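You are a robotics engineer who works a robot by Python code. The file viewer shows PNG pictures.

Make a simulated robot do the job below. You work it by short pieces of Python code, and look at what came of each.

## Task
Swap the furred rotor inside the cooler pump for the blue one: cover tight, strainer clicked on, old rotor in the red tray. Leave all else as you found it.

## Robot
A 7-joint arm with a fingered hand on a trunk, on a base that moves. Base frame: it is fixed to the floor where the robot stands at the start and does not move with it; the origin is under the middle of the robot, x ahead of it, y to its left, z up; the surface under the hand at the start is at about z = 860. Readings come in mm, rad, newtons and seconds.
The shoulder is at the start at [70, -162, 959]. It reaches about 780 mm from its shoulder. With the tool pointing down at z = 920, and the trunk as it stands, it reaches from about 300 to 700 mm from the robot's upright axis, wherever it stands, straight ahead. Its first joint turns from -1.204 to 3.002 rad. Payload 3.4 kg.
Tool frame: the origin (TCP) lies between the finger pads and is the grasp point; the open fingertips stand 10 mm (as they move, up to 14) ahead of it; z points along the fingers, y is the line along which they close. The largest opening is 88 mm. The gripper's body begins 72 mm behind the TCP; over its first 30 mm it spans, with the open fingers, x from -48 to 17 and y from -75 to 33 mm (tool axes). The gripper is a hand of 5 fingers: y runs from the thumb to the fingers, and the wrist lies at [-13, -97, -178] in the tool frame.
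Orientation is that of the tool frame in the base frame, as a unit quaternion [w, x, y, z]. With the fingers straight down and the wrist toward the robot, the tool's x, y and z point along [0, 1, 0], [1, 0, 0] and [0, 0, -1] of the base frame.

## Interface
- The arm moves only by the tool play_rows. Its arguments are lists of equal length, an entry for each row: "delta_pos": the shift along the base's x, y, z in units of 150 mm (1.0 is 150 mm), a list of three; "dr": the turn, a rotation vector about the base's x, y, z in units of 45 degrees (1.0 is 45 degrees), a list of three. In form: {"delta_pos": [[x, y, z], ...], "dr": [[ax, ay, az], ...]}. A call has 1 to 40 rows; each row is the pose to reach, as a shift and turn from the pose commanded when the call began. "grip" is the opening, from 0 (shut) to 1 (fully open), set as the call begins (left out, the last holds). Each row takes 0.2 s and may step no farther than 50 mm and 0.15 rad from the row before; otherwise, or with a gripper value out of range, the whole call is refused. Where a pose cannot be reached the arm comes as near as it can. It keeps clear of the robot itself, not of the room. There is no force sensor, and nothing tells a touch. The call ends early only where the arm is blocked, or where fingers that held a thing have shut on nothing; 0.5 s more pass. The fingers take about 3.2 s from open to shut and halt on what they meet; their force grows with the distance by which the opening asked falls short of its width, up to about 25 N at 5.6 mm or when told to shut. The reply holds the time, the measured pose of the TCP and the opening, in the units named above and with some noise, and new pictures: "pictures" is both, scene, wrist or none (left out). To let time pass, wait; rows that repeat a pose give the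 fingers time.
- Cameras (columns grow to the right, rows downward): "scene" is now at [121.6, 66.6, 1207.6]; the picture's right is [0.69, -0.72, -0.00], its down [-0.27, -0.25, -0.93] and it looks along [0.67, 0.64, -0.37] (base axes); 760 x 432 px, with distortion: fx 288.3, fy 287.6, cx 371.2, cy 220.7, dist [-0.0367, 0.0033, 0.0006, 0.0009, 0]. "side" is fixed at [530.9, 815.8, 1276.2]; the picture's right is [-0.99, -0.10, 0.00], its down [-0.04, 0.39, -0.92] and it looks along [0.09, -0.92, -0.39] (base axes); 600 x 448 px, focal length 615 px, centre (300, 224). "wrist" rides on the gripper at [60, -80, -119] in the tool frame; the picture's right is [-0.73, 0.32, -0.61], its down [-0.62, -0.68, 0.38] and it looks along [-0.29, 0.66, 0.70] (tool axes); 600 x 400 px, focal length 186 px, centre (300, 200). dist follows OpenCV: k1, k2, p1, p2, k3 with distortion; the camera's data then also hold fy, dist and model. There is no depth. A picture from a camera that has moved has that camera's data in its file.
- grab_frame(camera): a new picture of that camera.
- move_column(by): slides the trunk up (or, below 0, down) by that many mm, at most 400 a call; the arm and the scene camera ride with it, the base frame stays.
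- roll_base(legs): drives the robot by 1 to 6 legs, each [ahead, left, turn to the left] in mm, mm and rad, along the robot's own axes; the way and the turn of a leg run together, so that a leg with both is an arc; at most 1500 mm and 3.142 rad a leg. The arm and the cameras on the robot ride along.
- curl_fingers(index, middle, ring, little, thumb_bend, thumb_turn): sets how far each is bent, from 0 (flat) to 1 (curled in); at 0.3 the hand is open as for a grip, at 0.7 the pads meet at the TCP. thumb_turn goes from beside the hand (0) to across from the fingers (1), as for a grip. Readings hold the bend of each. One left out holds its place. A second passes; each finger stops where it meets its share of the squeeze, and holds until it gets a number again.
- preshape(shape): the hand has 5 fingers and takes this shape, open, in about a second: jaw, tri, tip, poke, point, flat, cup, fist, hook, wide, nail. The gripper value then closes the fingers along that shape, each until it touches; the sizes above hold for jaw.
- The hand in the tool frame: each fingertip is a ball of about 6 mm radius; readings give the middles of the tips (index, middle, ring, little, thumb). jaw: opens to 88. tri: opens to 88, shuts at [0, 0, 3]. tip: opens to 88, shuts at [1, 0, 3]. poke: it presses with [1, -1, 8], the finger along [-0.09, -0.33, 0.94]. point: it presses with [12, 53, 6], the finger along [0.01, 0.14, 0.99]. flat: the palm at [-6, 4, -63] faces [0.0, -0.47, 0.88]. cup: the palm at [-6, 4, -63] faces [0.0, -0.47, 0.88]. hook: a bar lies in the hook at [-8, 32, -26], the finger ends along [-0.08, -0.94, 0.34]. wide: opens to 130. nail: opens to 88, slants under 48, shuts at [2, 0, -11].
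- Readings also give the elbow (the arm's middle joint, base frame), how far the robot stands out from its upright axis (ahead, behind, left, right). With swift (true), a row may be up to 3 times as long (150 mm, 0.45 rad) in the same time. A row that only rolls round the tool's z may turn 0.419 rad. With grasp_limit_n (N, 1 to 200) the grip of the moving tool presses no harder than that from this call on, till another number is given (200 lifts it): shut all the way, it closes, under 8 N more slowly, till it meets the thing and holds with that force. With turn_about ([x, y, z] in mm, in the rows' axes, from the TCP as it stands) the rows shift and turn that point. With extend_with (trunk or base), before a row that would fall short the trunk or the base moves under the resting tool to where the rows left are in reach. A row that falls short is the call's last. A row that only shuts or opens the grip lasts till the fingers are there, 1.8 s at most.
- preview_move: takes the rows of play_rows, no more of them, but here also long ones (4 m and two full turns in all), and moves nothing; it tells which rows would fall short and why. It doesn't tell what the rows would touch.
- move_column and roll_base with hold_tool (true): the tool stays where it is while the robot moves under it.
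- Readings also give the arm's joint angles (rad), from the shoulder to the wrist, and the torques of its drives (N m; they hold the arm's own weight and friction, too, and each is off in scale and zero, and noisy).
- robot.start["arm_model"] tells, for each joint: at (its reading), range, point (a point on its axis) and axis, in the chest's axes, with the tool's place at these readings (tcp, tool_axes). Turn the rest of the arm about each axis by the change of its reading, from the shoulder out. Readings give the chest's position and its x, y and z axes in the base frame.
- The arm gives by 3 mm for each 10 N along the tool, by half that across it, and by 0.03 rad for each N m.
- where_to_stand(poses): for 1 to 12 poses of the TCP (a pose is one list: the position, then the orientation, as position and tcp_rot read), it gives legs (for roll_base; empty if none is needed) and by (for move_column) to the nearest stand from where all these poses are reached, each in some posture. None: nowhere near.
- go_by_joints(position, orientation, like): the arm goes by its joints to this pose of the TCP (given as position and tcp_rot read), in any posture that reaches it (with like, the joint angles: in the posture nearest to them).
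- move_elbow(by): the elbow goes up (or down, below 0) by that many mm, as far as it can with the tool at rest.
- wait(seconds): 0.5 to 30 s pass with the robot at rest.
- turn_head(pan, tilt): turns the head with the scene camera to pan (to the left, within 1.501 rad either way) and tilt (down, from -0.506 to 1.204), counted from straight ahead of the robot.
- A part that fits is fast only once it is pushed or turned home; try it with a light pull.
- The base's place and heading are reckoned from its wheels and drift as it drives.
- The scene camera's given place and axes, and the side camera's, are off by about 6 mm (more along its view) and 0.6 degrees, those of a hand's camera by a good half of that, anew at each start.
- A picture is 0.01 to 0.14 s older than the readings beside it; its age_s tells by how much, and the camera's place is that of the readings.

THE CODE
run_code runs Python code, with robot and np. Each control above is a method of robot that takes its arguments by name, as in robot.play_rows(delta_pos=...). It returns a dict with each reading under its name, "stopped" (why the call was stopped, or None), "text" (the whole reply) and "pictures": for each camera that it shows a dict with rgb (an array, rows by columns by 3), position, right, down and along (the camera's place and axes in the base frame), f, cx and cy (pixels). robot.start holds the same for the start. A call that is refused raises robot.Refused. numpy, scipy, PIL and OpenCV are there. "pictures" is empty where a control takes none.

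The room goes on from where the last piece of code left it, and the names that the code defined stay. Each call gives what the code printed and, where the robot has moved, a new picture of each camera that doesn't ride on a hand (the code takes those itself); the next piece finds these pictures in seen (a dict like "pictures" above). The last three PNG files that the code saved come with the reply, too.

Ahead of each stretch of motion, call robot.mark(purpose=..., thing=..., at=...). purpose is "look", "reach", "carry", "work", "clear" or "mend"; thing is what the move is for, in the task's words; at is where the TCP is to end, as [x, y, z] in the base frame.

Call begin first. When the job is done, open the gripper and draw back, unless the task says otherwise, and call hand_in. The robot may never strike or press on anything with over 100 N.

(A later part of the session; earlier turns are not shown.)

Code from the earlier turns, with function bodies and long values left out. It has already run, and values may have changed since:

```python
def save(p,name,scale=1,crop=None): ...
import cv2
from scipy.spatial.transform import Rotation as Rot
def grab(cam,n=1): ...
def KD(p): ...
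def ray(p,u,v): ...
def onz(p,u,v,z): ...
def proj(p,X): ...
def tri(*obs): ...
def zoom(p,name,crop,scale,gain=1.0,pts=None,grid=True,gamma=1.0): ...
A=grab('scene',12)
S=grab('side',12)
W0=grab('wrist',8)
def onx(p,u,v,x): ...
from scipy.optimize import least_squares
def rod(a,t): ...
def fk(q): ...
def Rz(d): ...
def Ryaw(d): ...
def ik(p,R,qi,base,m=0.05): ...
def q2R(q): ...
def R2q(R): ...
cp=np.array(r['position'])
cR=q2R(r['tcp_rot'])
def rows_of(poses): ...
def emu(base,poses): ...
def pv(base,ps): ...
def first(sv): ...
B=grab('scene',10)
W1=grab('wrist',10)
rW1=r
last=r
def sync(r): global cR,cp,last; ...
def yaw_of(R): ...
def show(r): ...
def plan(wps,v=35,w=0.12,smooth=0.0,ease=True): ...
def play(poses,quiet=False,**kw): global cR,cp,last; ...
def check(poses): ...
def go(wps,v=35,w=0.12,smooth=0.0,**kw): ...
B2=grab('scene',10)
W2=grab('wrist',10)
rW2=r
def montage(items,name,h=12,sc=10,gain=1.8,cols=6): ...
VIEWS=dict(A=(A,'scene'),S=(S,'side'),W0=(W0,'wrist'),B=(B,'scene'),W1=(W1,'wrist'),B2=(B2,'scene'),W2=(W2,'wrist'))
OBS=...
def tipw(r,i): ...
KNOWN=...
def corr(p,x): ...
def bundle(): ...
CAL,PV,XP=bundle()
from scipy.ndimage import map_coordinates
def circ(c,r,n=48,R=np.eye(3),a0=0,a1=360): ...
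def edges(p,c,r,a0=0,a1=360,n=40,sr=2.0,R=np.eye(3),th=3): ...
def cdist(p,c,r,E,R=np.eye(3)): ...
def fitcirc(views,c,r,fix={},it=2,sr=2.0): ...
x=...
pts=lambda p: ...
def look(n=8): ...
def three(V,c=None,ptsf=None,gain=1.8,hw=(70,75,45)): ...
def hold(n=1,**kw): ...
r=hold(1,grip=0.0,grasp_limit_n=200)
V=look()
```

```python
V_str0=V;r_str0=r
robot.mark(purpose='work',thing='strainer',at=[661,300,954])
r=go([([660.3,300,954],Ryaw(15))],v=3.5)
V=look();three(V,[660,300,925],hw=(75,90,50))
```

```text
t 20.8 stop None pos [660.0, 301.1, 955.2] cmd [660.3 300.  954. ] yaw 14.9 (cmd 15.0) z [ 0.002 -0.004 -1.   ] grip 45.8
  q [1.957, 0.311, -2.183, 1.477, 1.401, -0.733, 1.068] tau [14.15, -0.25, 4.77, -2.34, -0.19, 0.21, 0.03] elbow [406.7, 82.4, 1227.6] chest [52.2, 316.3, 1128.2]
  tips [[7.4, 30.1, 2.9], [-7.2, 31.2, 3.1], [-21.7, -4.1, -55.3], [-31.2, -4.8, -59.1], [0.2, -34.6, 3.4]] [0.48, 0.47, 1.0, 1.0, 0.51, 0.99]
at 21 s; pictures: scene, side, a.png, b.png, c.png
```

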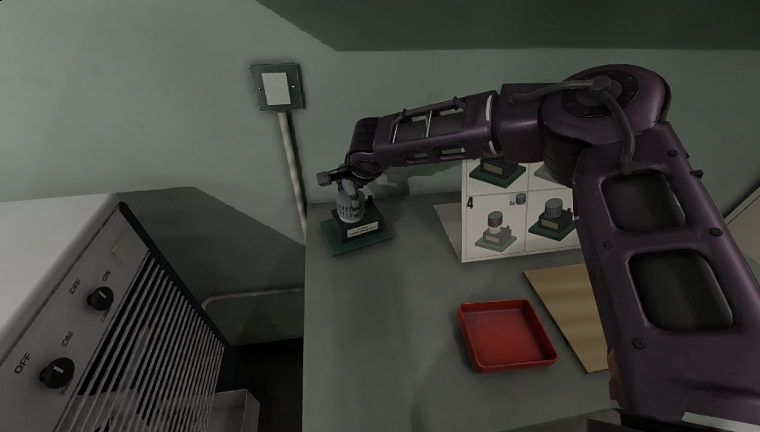

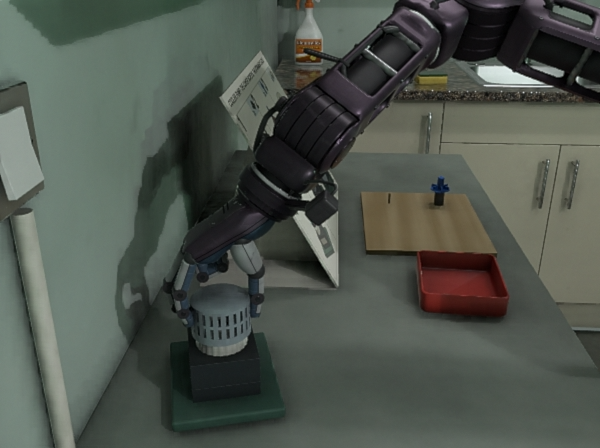

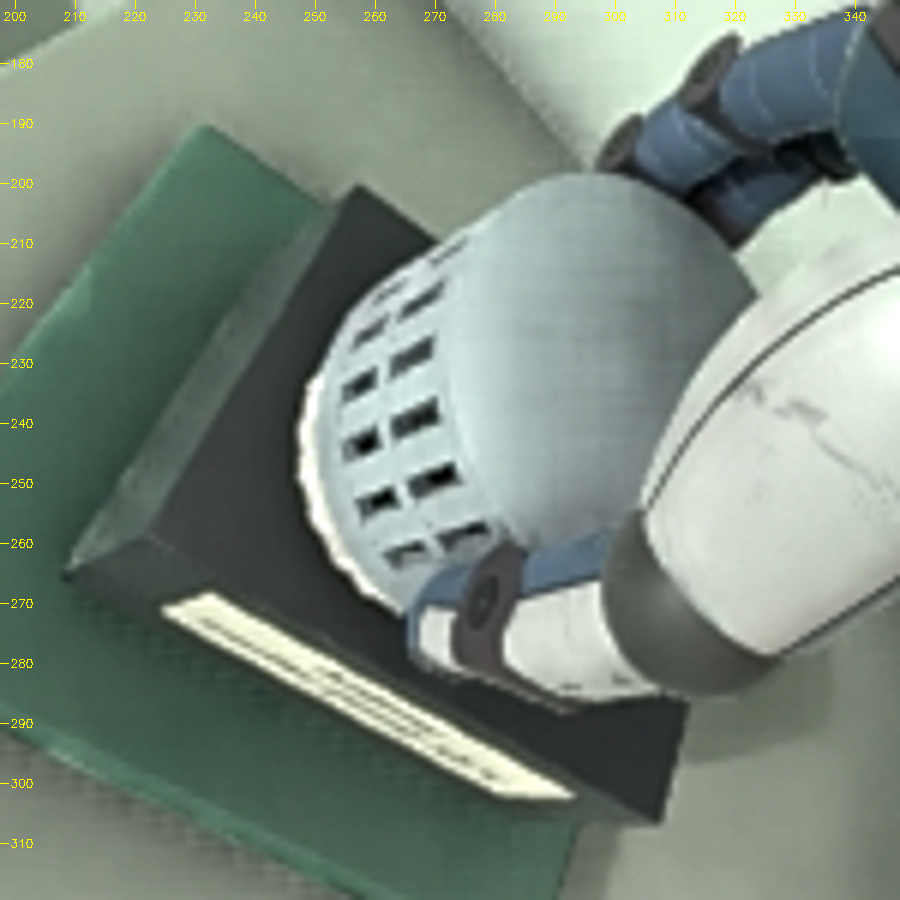

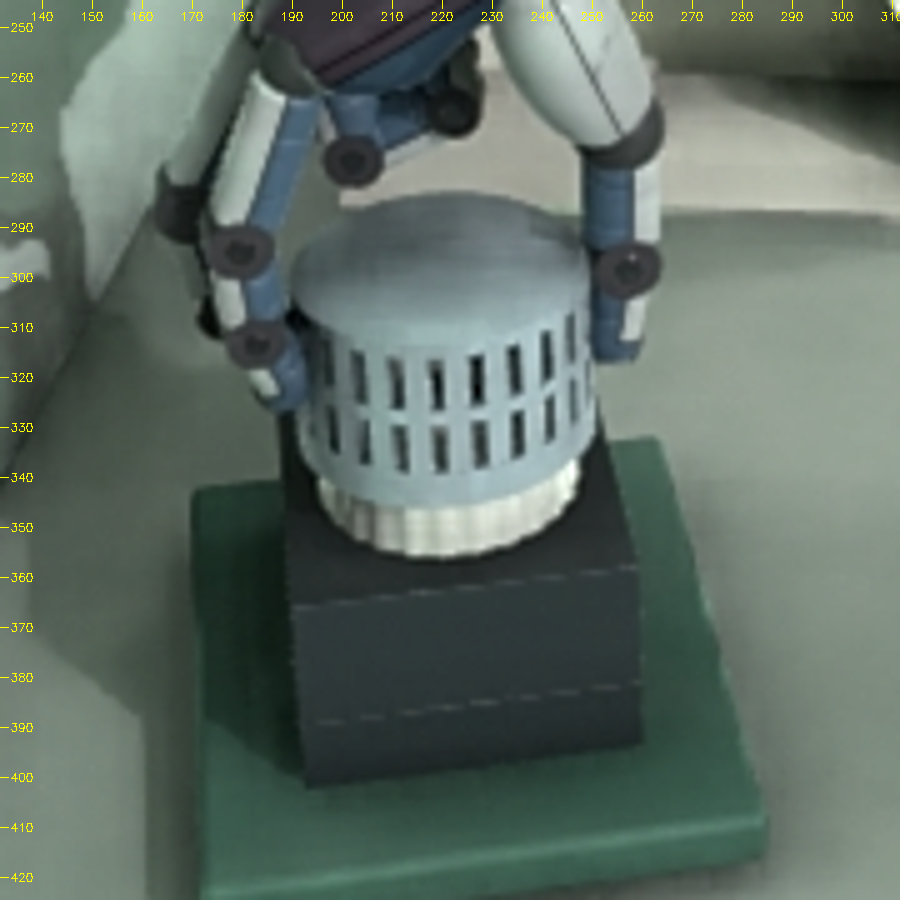

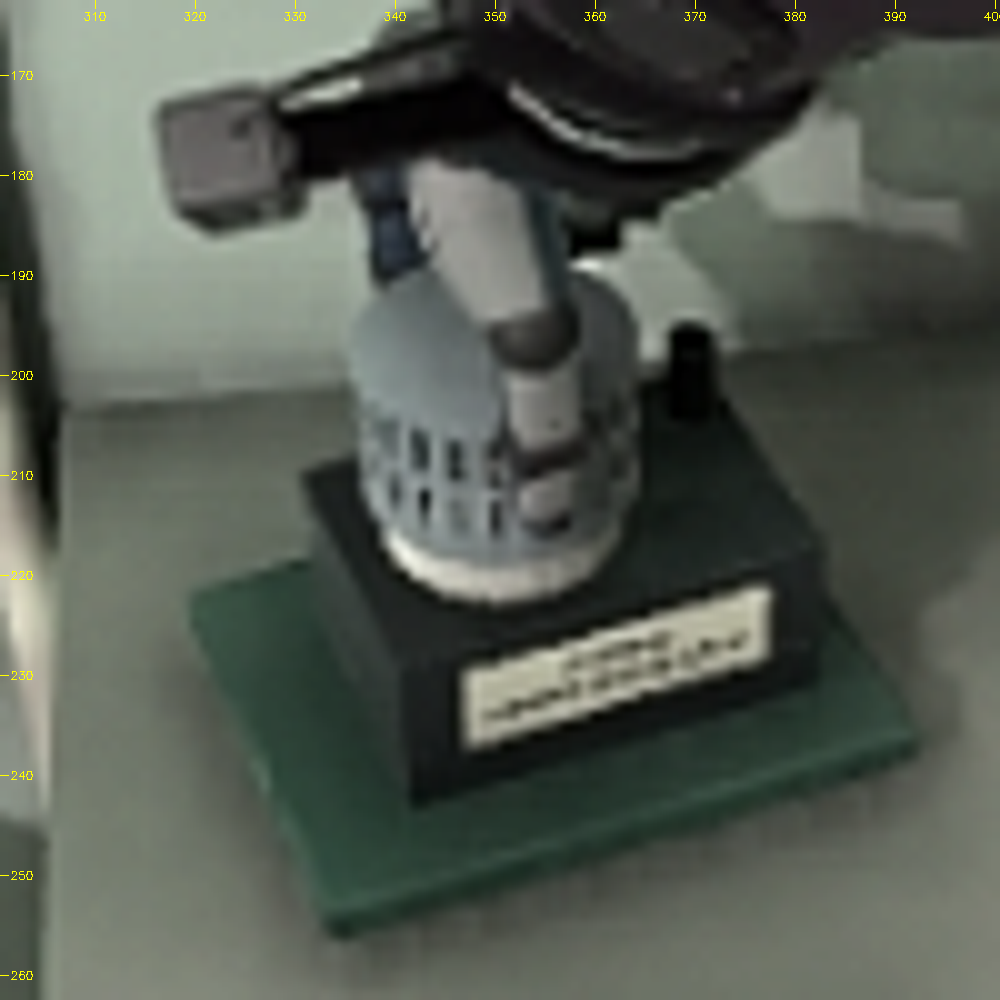

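```python
V_str1=V;r_str1=r
SP=np.array([530.,185.])
robot.mark(purpose='carry',thing='strainer',at=[530,185,882])
r=go([([660.3,300,990],Ryaw(15)),([585,235,980],Ryaw(15)),([530,185,935],Ryaw(15)),([530,185,888],Ryaw(15))],v=22,smooth=0.5)
V=look();three(V,hw=(90,90,50))
x=fitcirc([(V[1],20,140),(V[0],80,170)],[530.5,185,866],29.9,fix={3:29.9},sr=3)
for uv in [(200.5,285.3),(335,289),(367,254.3),(495,258)]: print(onz(PV['S'],*uv,860))
print(tri((PV['S'],366,254.2),(PV['B'],522.2,272.3),(PV['W1'],349,317.8)))
```

```text
t 24.3 stop None pos [528.5, 186.3, 889.7] cmd [530. 185. 888.] yaw 15.0 (cmd 15.0) z [ 0.002 -0.004 -1.   ] grip 45.8
  q [1.838, 0.871, -2.149, 2.155, 0.817, -0.909, 1.347] tau [10.02, -1.41, 5.0, -0.66, -0.43, 0.25, 0.09] elbow [334.2, -64.5, 1172.2] chest [52.1, 317.3, 1129.0]
  tips [[7.4, 30.1, 2.9], [-7.2, 31.2, 3.1], [-21.7, -4.1, -55.3], [-31.2, -4.8, -59.1], [1.4, -33.2, 3.2]] [0.48, 0.48, 1.0, 1.0, 0.51, 0.99]
fit [530.38 184.69 865.88  29.9 ] [(32, 0.16), (40, 0.11)]
[741.631  83.108 860.   ]
[553.582  75.07  860.   ]
[509.451 -39.355 860.   ]
[314.678 -45.702 860.   ]
(array([511.392, -42.478, 858.779]), [0.5, 1.1, 0.8])
at 24 s; pictures: scene, side, a.png, b.png, c.png
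```

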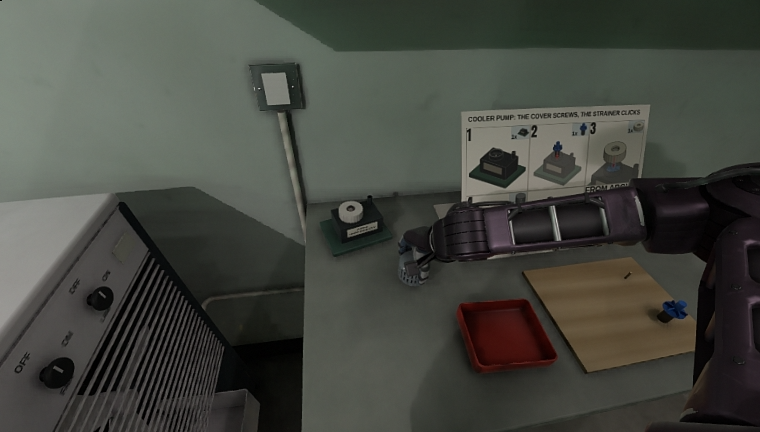

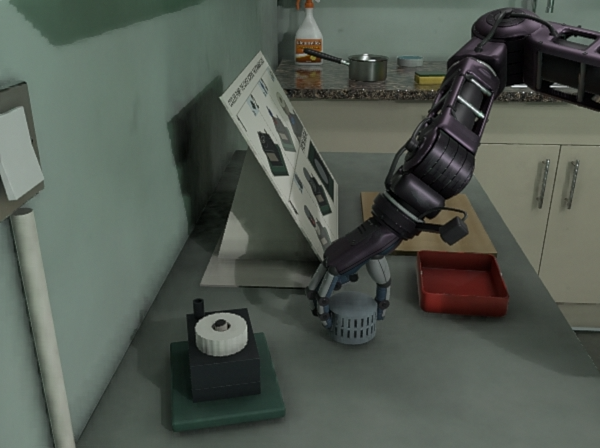

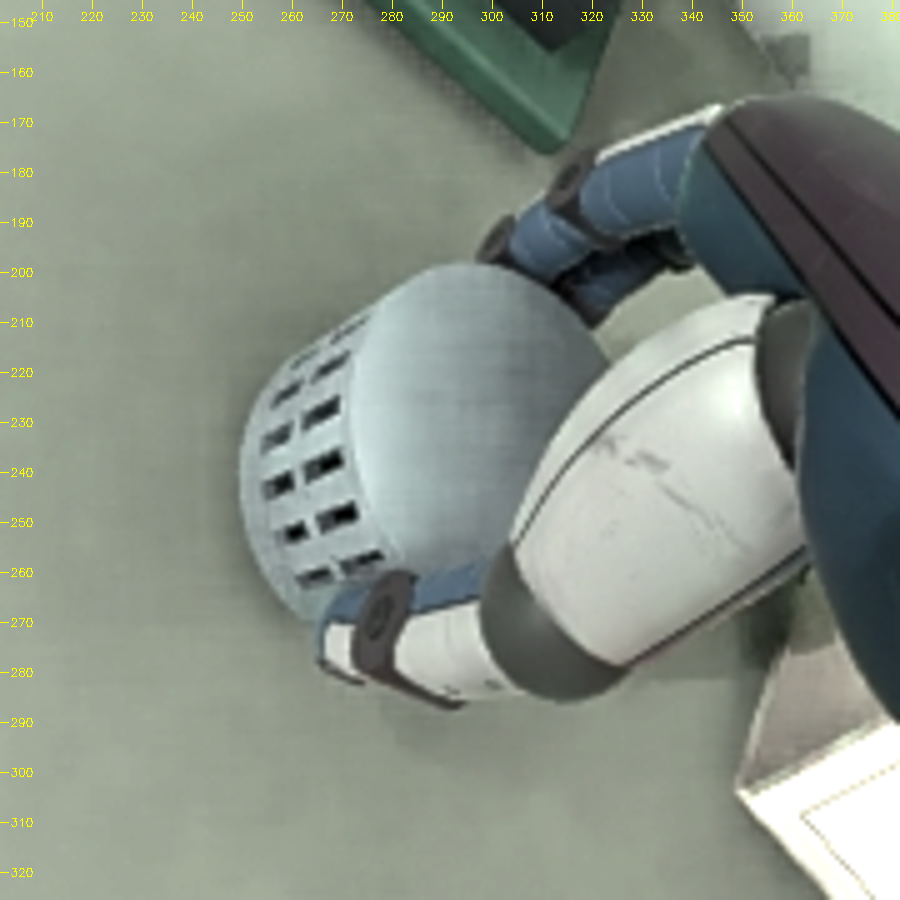

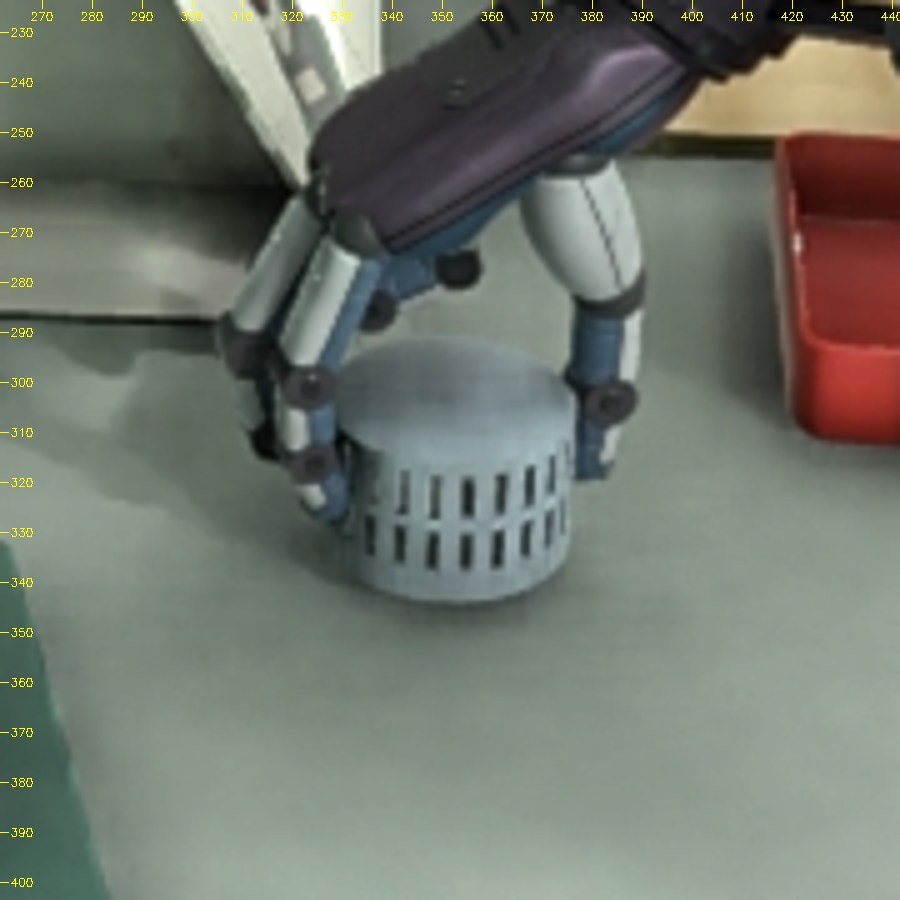

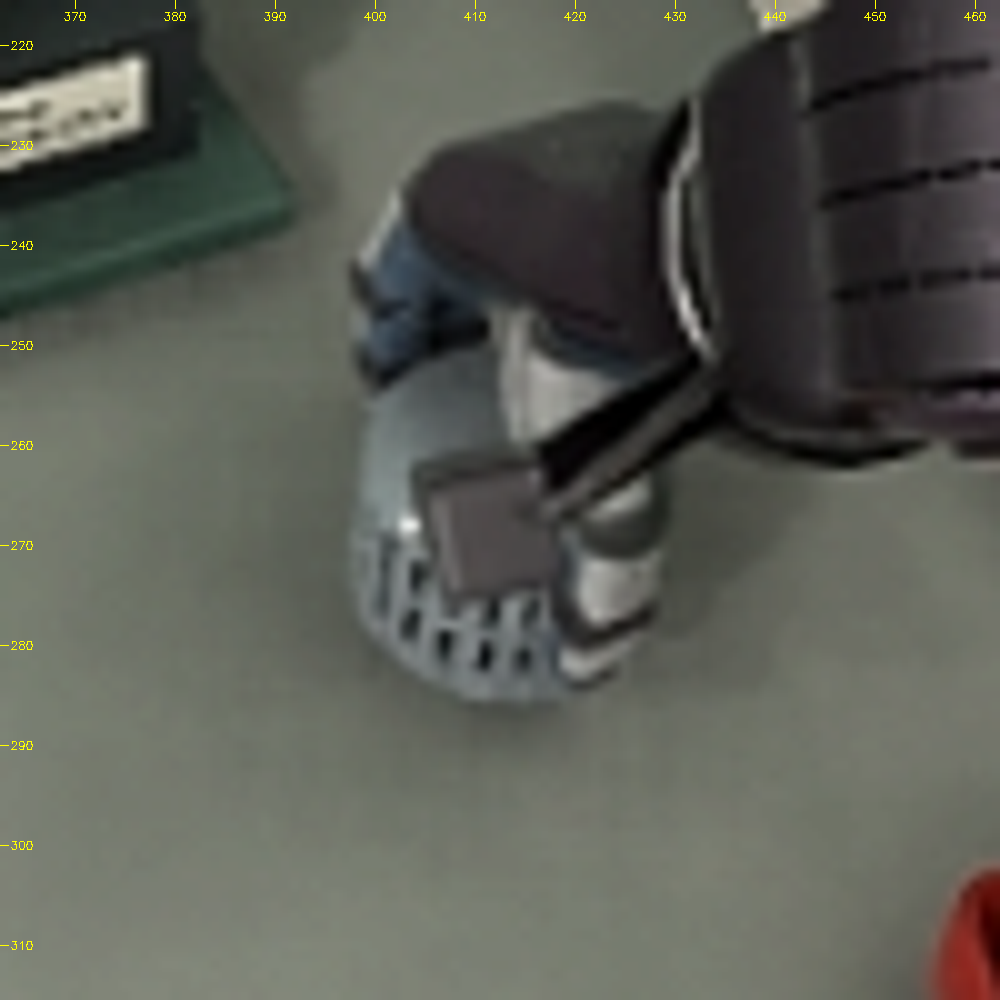

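```python
r=go([([530,185,880.7],Ryaw(15))],v=4)
robot.mark(purpose='clear',thing='strainer',at=[530,185,881])
r=hold(1,grip=0.87)
V=look(14);V_cov0=V
zoom(V[1],'a.png',(180,290,265,375),12,1.5)
zoom(V[2],'b.png',(325,185,385,235),16,1.6)
xc=fitcirc([(V[1],190,350),(V[2],-70,70)],[661,300,937],25.5,fix={0:661,1:300},sr=3)
xs=fitcirc([(V[1],20,140),(V[0],80,170)],[530.5,185,860],29.9,fix={3:29.9},sr=3)
```

```text
t 25.2 stop None pos [529.2, 186.5, 882.3] cmd [530.  185.  880.7] yaw 14.9 (cmd 15.0) z [ 0.002 -0.004 -1.   ] grip 45.8
  q [1.817, 0.867, -2.147, 2.145, 0.796, -0.904, 1.356] tau [10.21, -1.74, 4.3, -0.16, -0.16, 0.06, -0.02] elbow [337.9, -64.5, 1166.6] chest [51.8, 317.4, 1129.0]
  tips [[7.4, 30.1, 2.9], [-7.2, 31.2, 3.1], [-21.7, -4.1, -55.3], [-31.2, -4.8, -59.1], [1.4, -33.2, 3.2]] [0.48, 0.48, 1.0, 1.0, 0.51, 0.99]
t 26.5 stop None pos [529.5, 186.6, 881.8] cmd [530.  185.  880.7] yaw 15.0 (cmd 15.0) z [ 0.002 -0.004 -1.   ] grip 76.2
  q [1.813, 0.867, -2.147, 2.147, 0.791, -0.906, 1.36] tau [10.82, -1.37, 4.88, -0.14, -0.34, 0.16, 0.04] elbow [335.4, -63.3, 1168.4] chest [52.1, 317.3, 1128.9]
  tips [[7.8, 45.6, 3.4], [-6.4, 45.0, 3.3], [-20.5, -6.4, -48.8], [-31.8, -5.8, -52.5], [0.2, -46.2, 2.0]] [0.35, 0.35, 0.97, 0.97, 0.36, 0.98]
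fit [661.   300.   936.86  25.84] [(40, 0.1), (40, 0.1)]
fit [530.1  185.73 860.22  29.9 ] [(39, 0.11), (40, 0.12)]
at 27 s; pictures: scene, side, a.png, b.png
```

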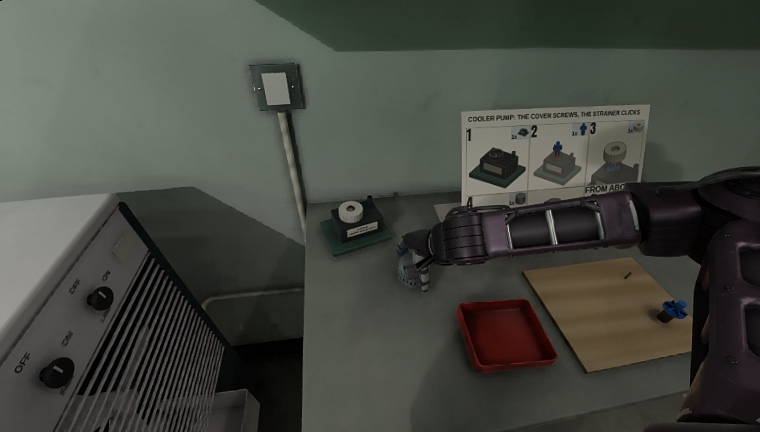

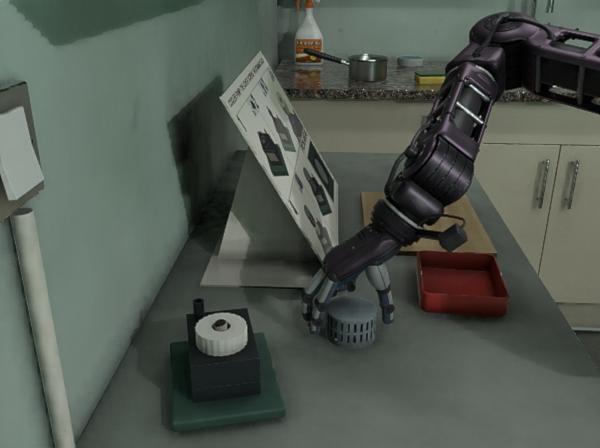

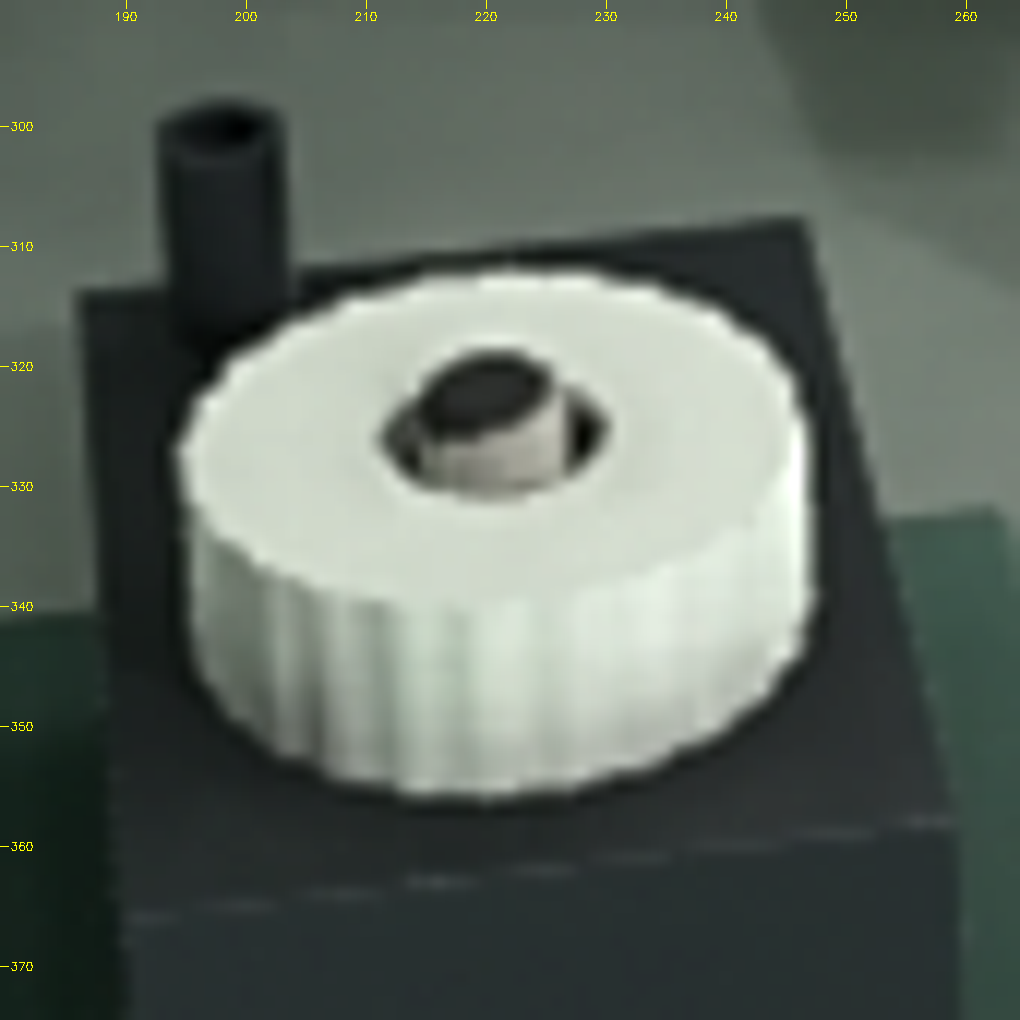

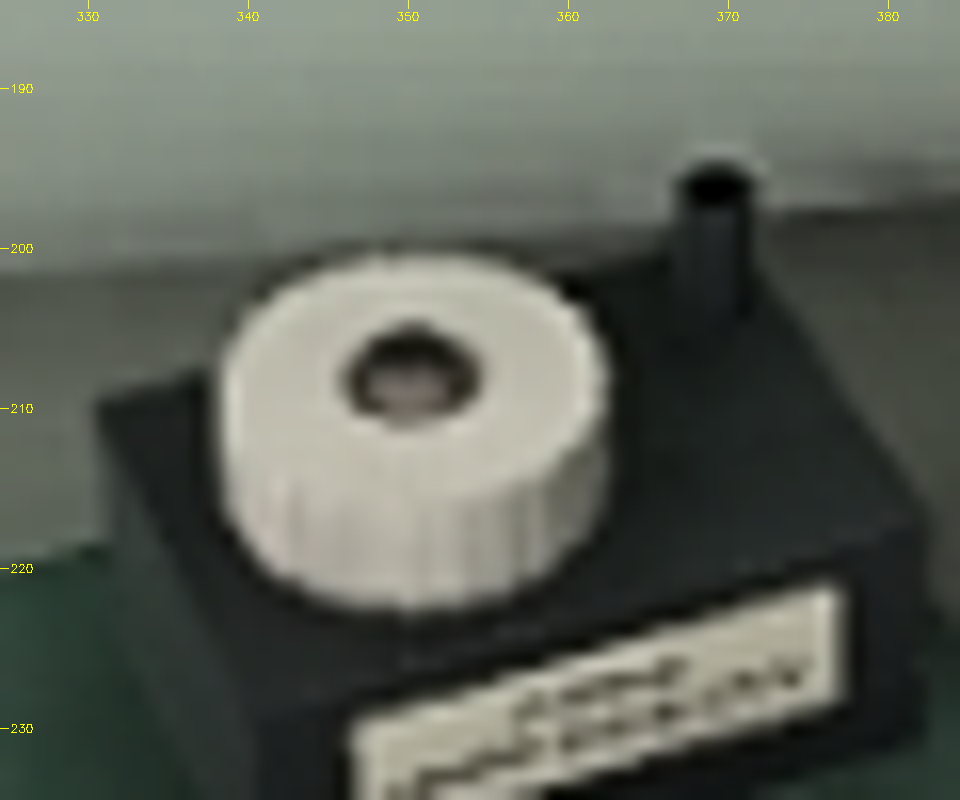

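```python
C=np.array([660.7,300.])
def at(z,yaw,c=None):
    c=C if c is None else c
    return ([c[0],c[1],z],Ryaw(yaw))
wp=[([530,185,935],Ryaw(15)),([570,225,980],Ryaw(0)),at(975,-38),at(931,-40)]
ps=plan(wp,v=28,smooth=0.5)
print(len(ps),check(ps+[at(932,a) for a in range(-30,121,10)]))
robot.mark(purpose='reach',thing='cover',at=[661,300,931])
r=go(wp,v=28,smooth=0.5)if False else None
ps1=plan(wp[:3]+[at(958,-40)],v=28,smooth=0.5)
r=play(ps1,grip=0.77)
V=look();three(V,[661,300,937])
x=fitcirc([(V[0],-100,130)],[661,300,936.9],25.84,fix={2:936.9,3:25.84},sr=3)
```

```text
14 row 29, 30 (row 29: joint 5, 6 at its end (1 is at the shoulder); short by 1.0 mm and 0.157 rad; no clear posture reaches the last pose from here; it does with the base 100.0 mm ahead and 0.0 to the left; it does with the tool turned by [0.262, -0.454, 0.0] rad about the base axes; with extend_with the robot looks for a place from which the rows are in reach)
t 29.8 stop None pos [659.7, 300.2, 959.0] cmd [660.7 300.  958. ] yaw -39.6 (cmd -40.0) z [ 0.  0. -1.] grip 68.7
  q [1.934, 0.045, -2.183, 1.244, 1.477, -1.309, 1.881] tau [15.04, 1.55, 3.55, -2.3, -0.46, -0.09, 0.06] elbow [416.3, 165.2, 1223.3] chest [53.2, 316.7, 1128.4]
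  tips [[7.3, 38.9, 4.6], [-6.1, 40.7, 2.2], [-21.4, -5.9, -47.6], [-29.5, -7.5, -52.5], [0.1, -40.2, 3.3]] [0.39, 0.39, 0.95, 0.96, 0.39, 0.99]
fit [660.94 296.93 936.9   25.84] [(40, 0.26)]
at 30 s; pictures: scene, side, a.png, b.png, c.png
```

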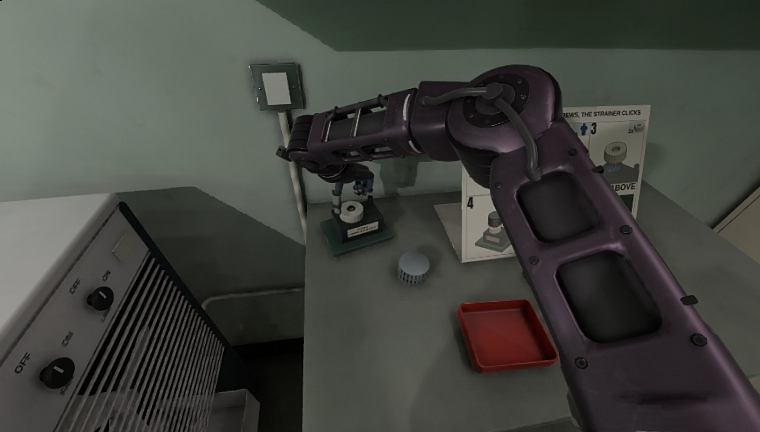

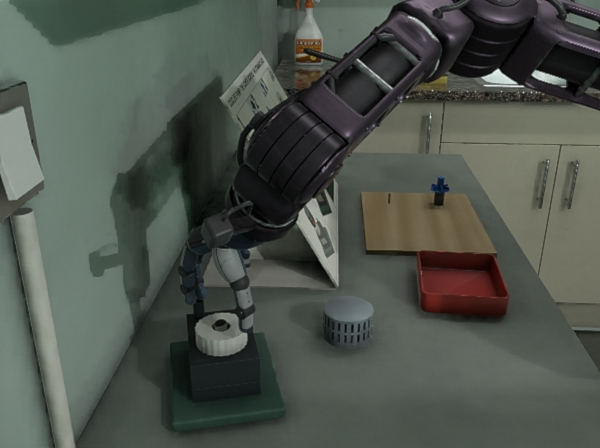

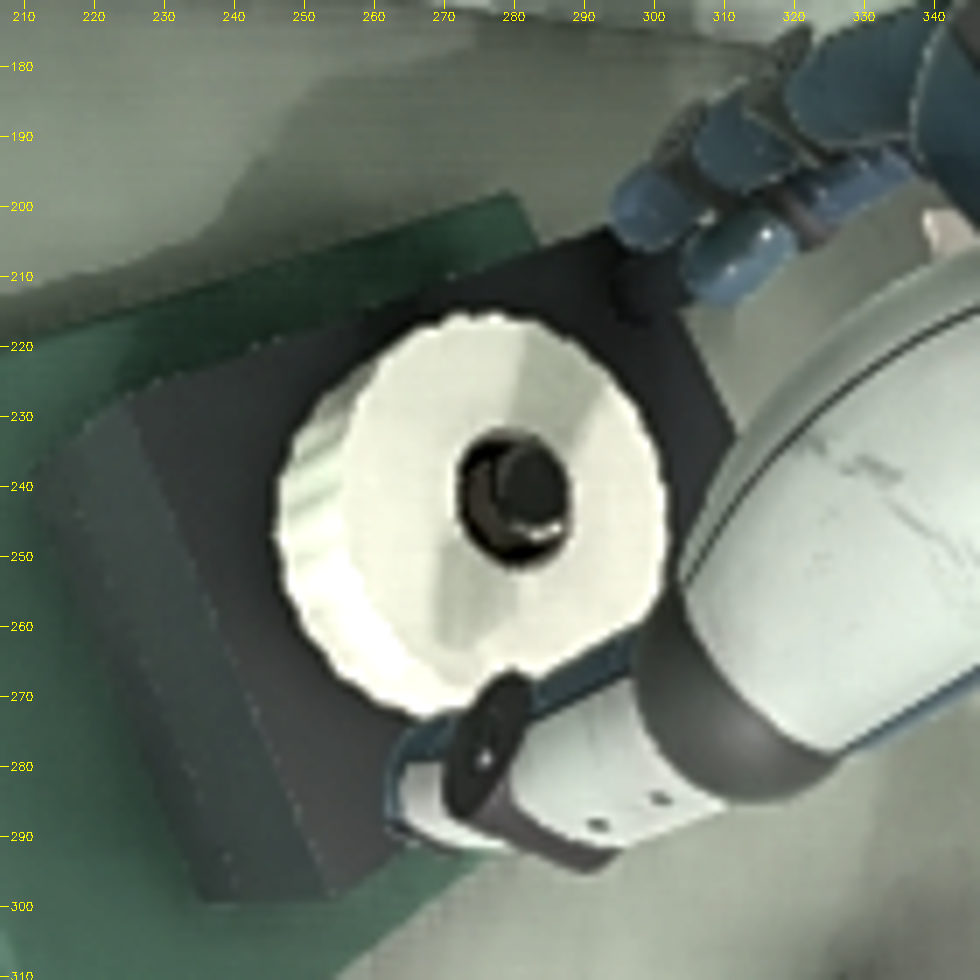

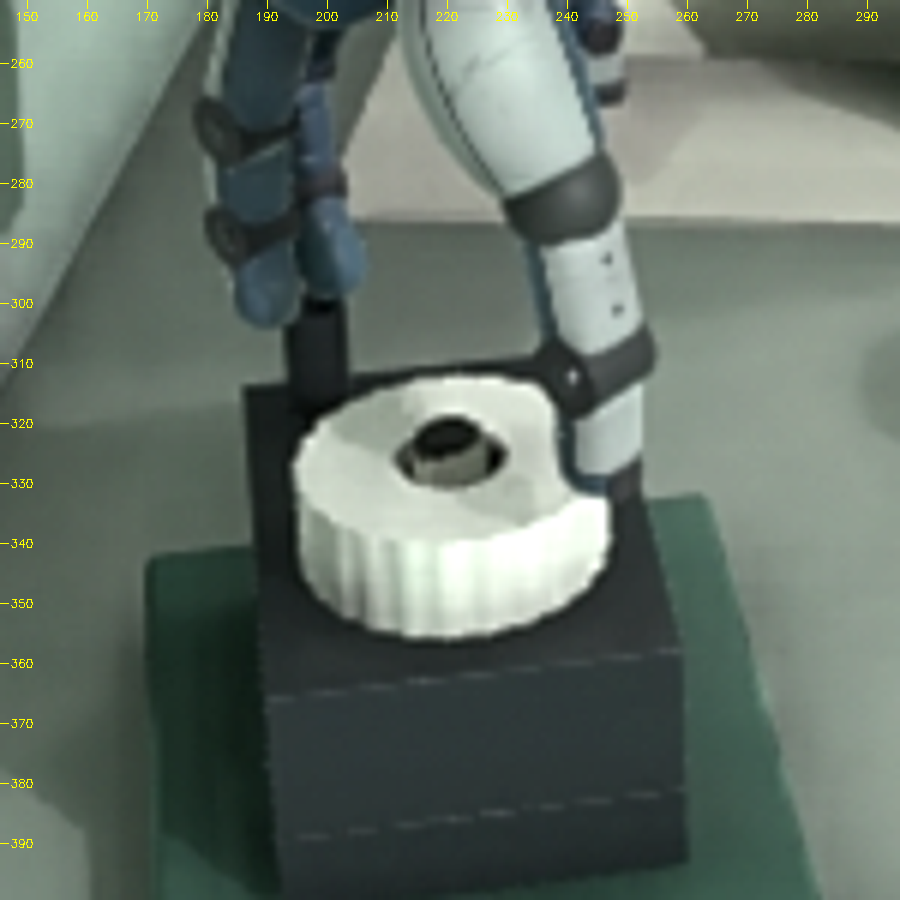

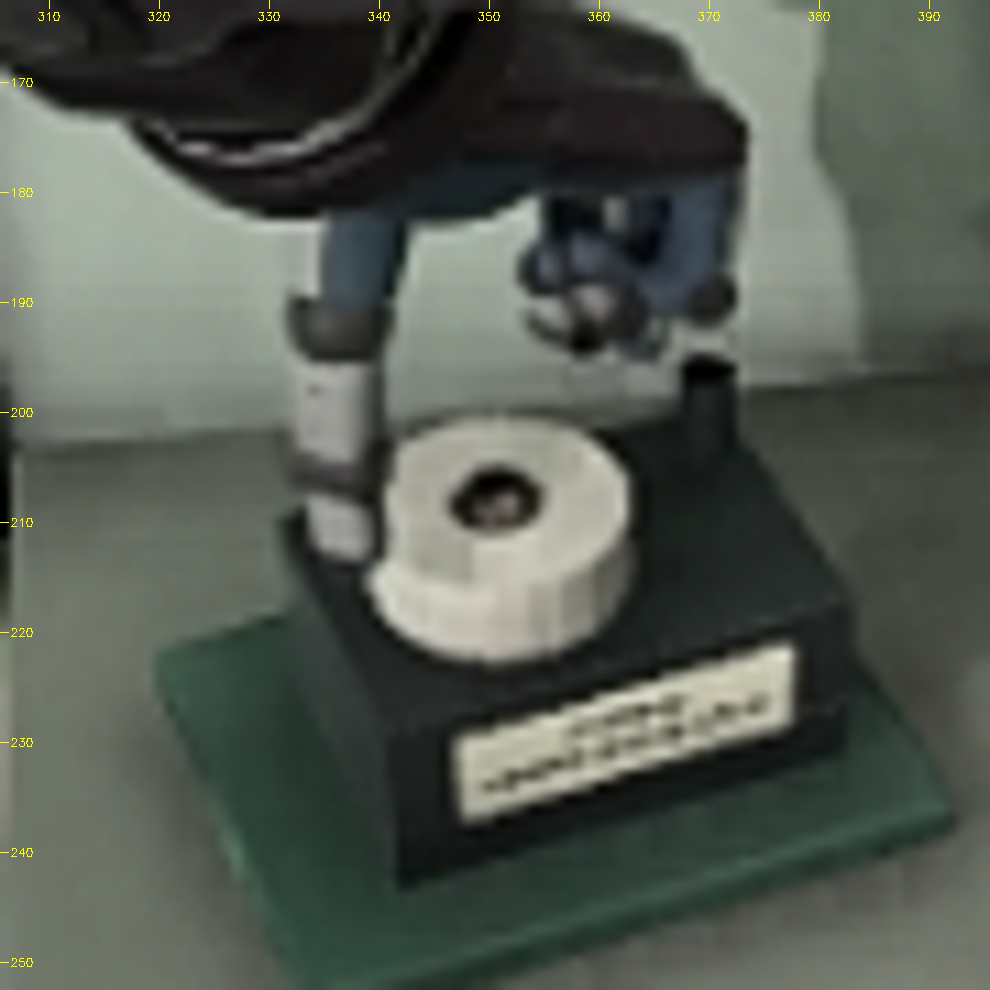

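```python
V_c1=V;r_c1=r
print(proj(V[1],[tipw(r,0),tipw(r,1),tipw(r,4)]),proj(V[2],[tipw(r,1),tipw(r,4)]))
C=np.array([659.8,299.2])
r=go([at(931,-38)],v=12,grip=0.73)
r=hold(1,grip=0.0)
def gc(r):
    f=np.array(r['fingertips']);m=((f[0]+f[1])/2+f[4])/2
    return m,np.array(r['position'])+q2R(r['tcp_rot'])@m
print(gc(r))
V=look();three(V,[661,300,937],gain=1.5)
x=fitcirc([(V[0],-100,130)],[661,298,936.9],25.84,fix={2:936.9,3:25.84},sr=3)
```

```text
[[192.207 299.5  ]
 [201.517 292.371]
 [246.691 325.218]] [[363.626 192.507]
 [338.175 212.047]]
t 31.2 stop None pos [659.3, 301.1, 933.1] cmd [659.8 299.2 931. ] yaw -37.9 (cmd -38.0) z [-0.001  0.002 -1.   ] grip 62.9
  q [1.888, 0.052, -2.197, 1.267, 1.426, -1.269, 1.904] tau [13.39, 0.97, 2.57, -2.28, -0.37, -0.27, 0.11] elbow [420.6, 162.3, 1210.1] chest [52.9, 317.1, 1128.5]
  tips [[7.0, 37.6, 3.6], [-6.8, 38.0, 3.2], [-20.8, -5.7, -45.9], [-30.2, -7.2, -52.1], [-0.6, -38.6, 1.7]] [0.41, 0.41, 0.95, 0.96, 0.42, 0.99]
t 32.7 stop None pos [658.8, 300.2, 932.4] cmd [659.8 299.2 931. ] yaw -37.9 (cmd -38.0) z [-0.004  0.003 -1.   ] grip 38.9
  q [1.885, 0.052, -2.197, 1.264, 1.426, -1.267, 1.902] tau [14.63, 0.95, 3.59, -3.17, -0.65, -0.02, 0.07] elbow [418.7, 162.1, 1209.6] chest [53.1, 316.7, 1128.4]
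  tips [[8.0, 28.3, 3.3], [-8.6, 28.1, 2.6], [-20.8, -5.5, -50.7], [-29.9, -6.4, -55.8], [0.1, -28.2, 3.0]] [0.5, 0.5, 0.99, 1.0, 0.55, 1.0]
(array([-0.1  ,  0.   ,  2.975]), array([658.728, 300.129, 929.425]))
fit [660.73 298.48 936.9   25.84] [(37, 0.21)]
at 33 s; pictures: scene, side, a.png, b.png, c.png
```

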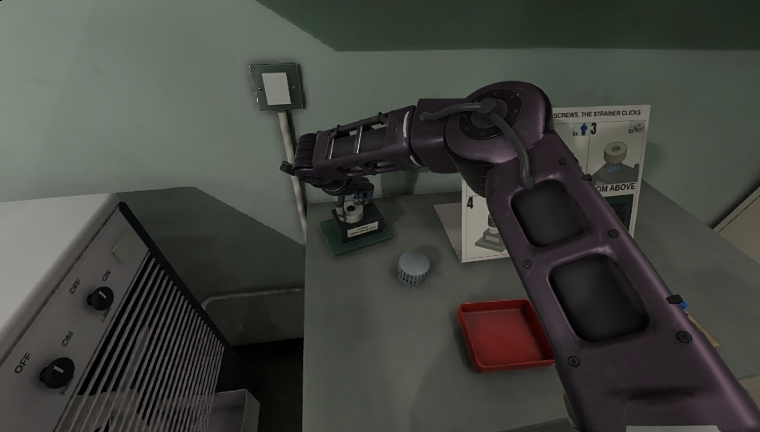

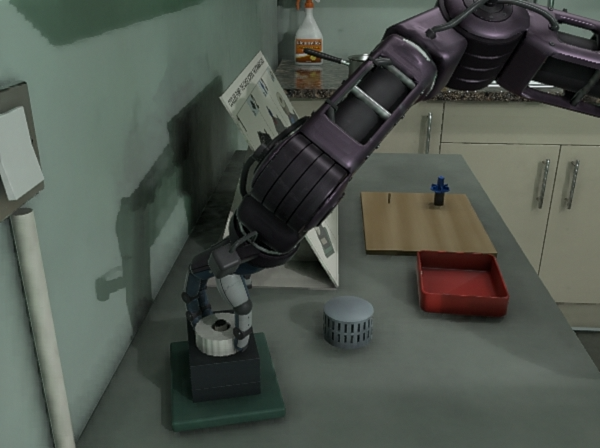

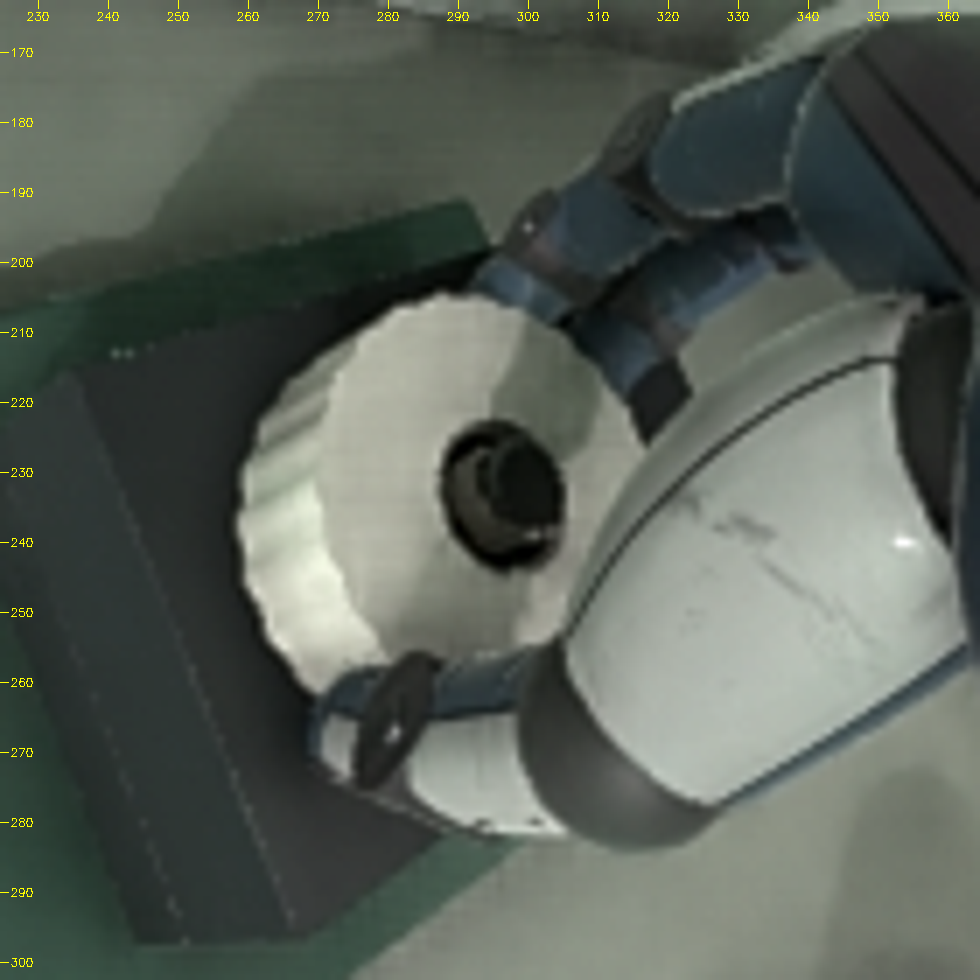

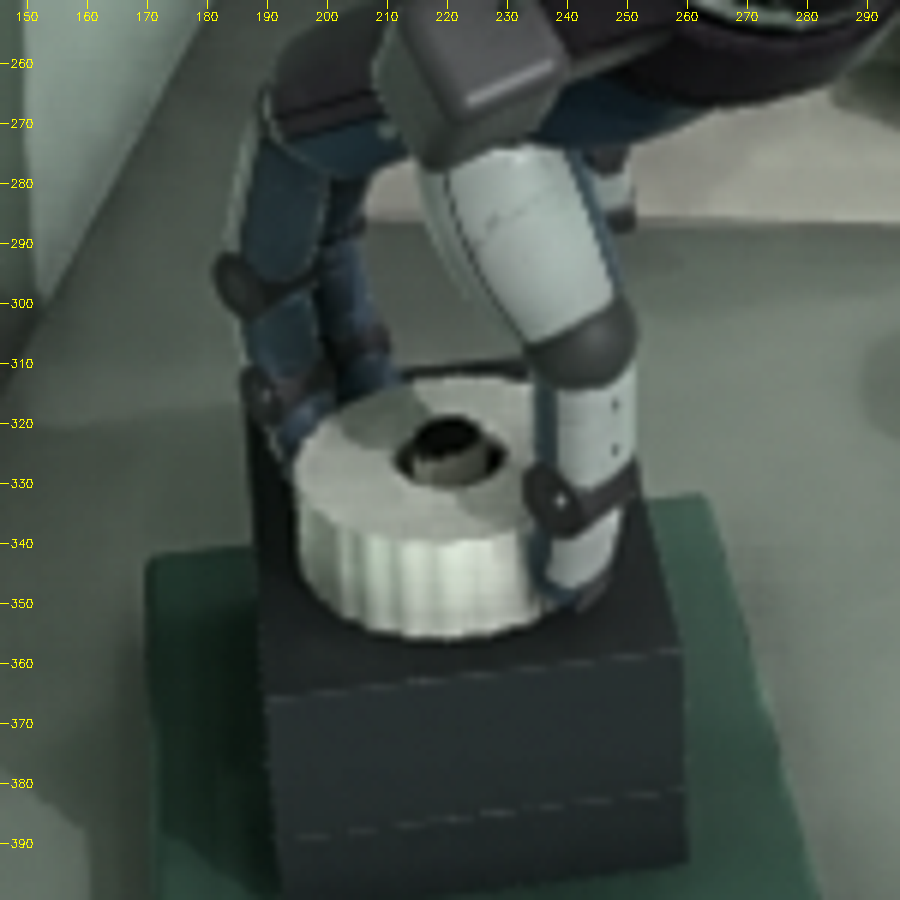

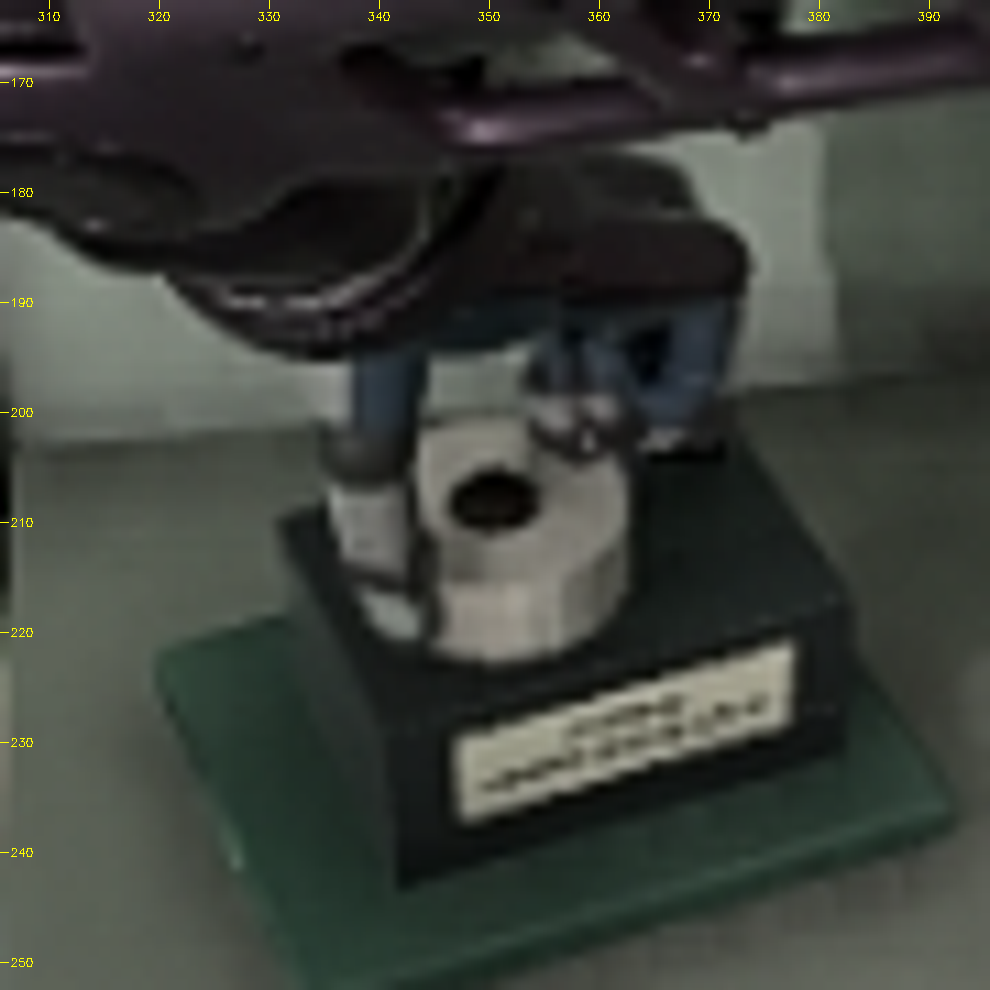

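```python
V_c2=V
robot.mark(purpose='work',thing='cover',at=[660,299,931])
r=go([at(931,-16)],w=0.1)
V=look();three(V,[661,300,925],gain=1.5,hw=(70,100,45))
def pumpshift(p,ref=S):
    a=cv2.cvtColor(ref['rgb'],cv2.COLOR_RGB2GRAY);b=cv2.cvtColor(p['rgb'],cv2.COLOR_RGB2GRAY)
    b=np.clip(b*(a[370:440,160:300].mean()/b[370:440,160:300].mean()),0,255).astype(np.uint8)
    P=np.array([[260,393],[192.7,402.3],[284,412],[173,428]],np.float32).reshape(-1,1,2)
    Q,st,e=cv2.calcOpticalFlowPyrLK(a,b,P,None,winSize=(13,13),maxLevel=1)
    print('pump shift px',(Q-P).reshape(-1,2).round(1).tolist())
pumpshift(V[1])
```

```text
t 34.3 stop None pos [661.1, 300.7, 931.8] cmd [659.8 299.2 931. ] yaw -16.1 (cmd -16.0) z [-0.001 -0.006 -1.   ] grip 37.5
  q [1.848, 0.206, -2.086, 1.417, 1.23, -1.136, 1.637] tau [13.86, 0.29, 3.83, -1.39, -0.34, 0.22, -0.08] elbow [420.3, 116.8, 1198.6] chest [53.2, 316.4, 1128.7]
  tips [[7.1, 27.3, 2.4], [-8.3, 28.5, 4.2], [-20.4, -4.0, -54.5], [-30.6, -3.9, -58.8], [-2.4, -27.9, 2.2]] [0.5, 0.5, 1.0, 1.0, 0.6, 1.0]
pump shift px [[0.699999988079071, 0.4000000059604645], [0.10000000149011612, -0.5], [2.0999999046325684, -0.20000000298023224], [0.20000000298023224, -0.20000000298023224]]
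at 34 s; pictures: scene, side, a.png, b.png, c.png
```

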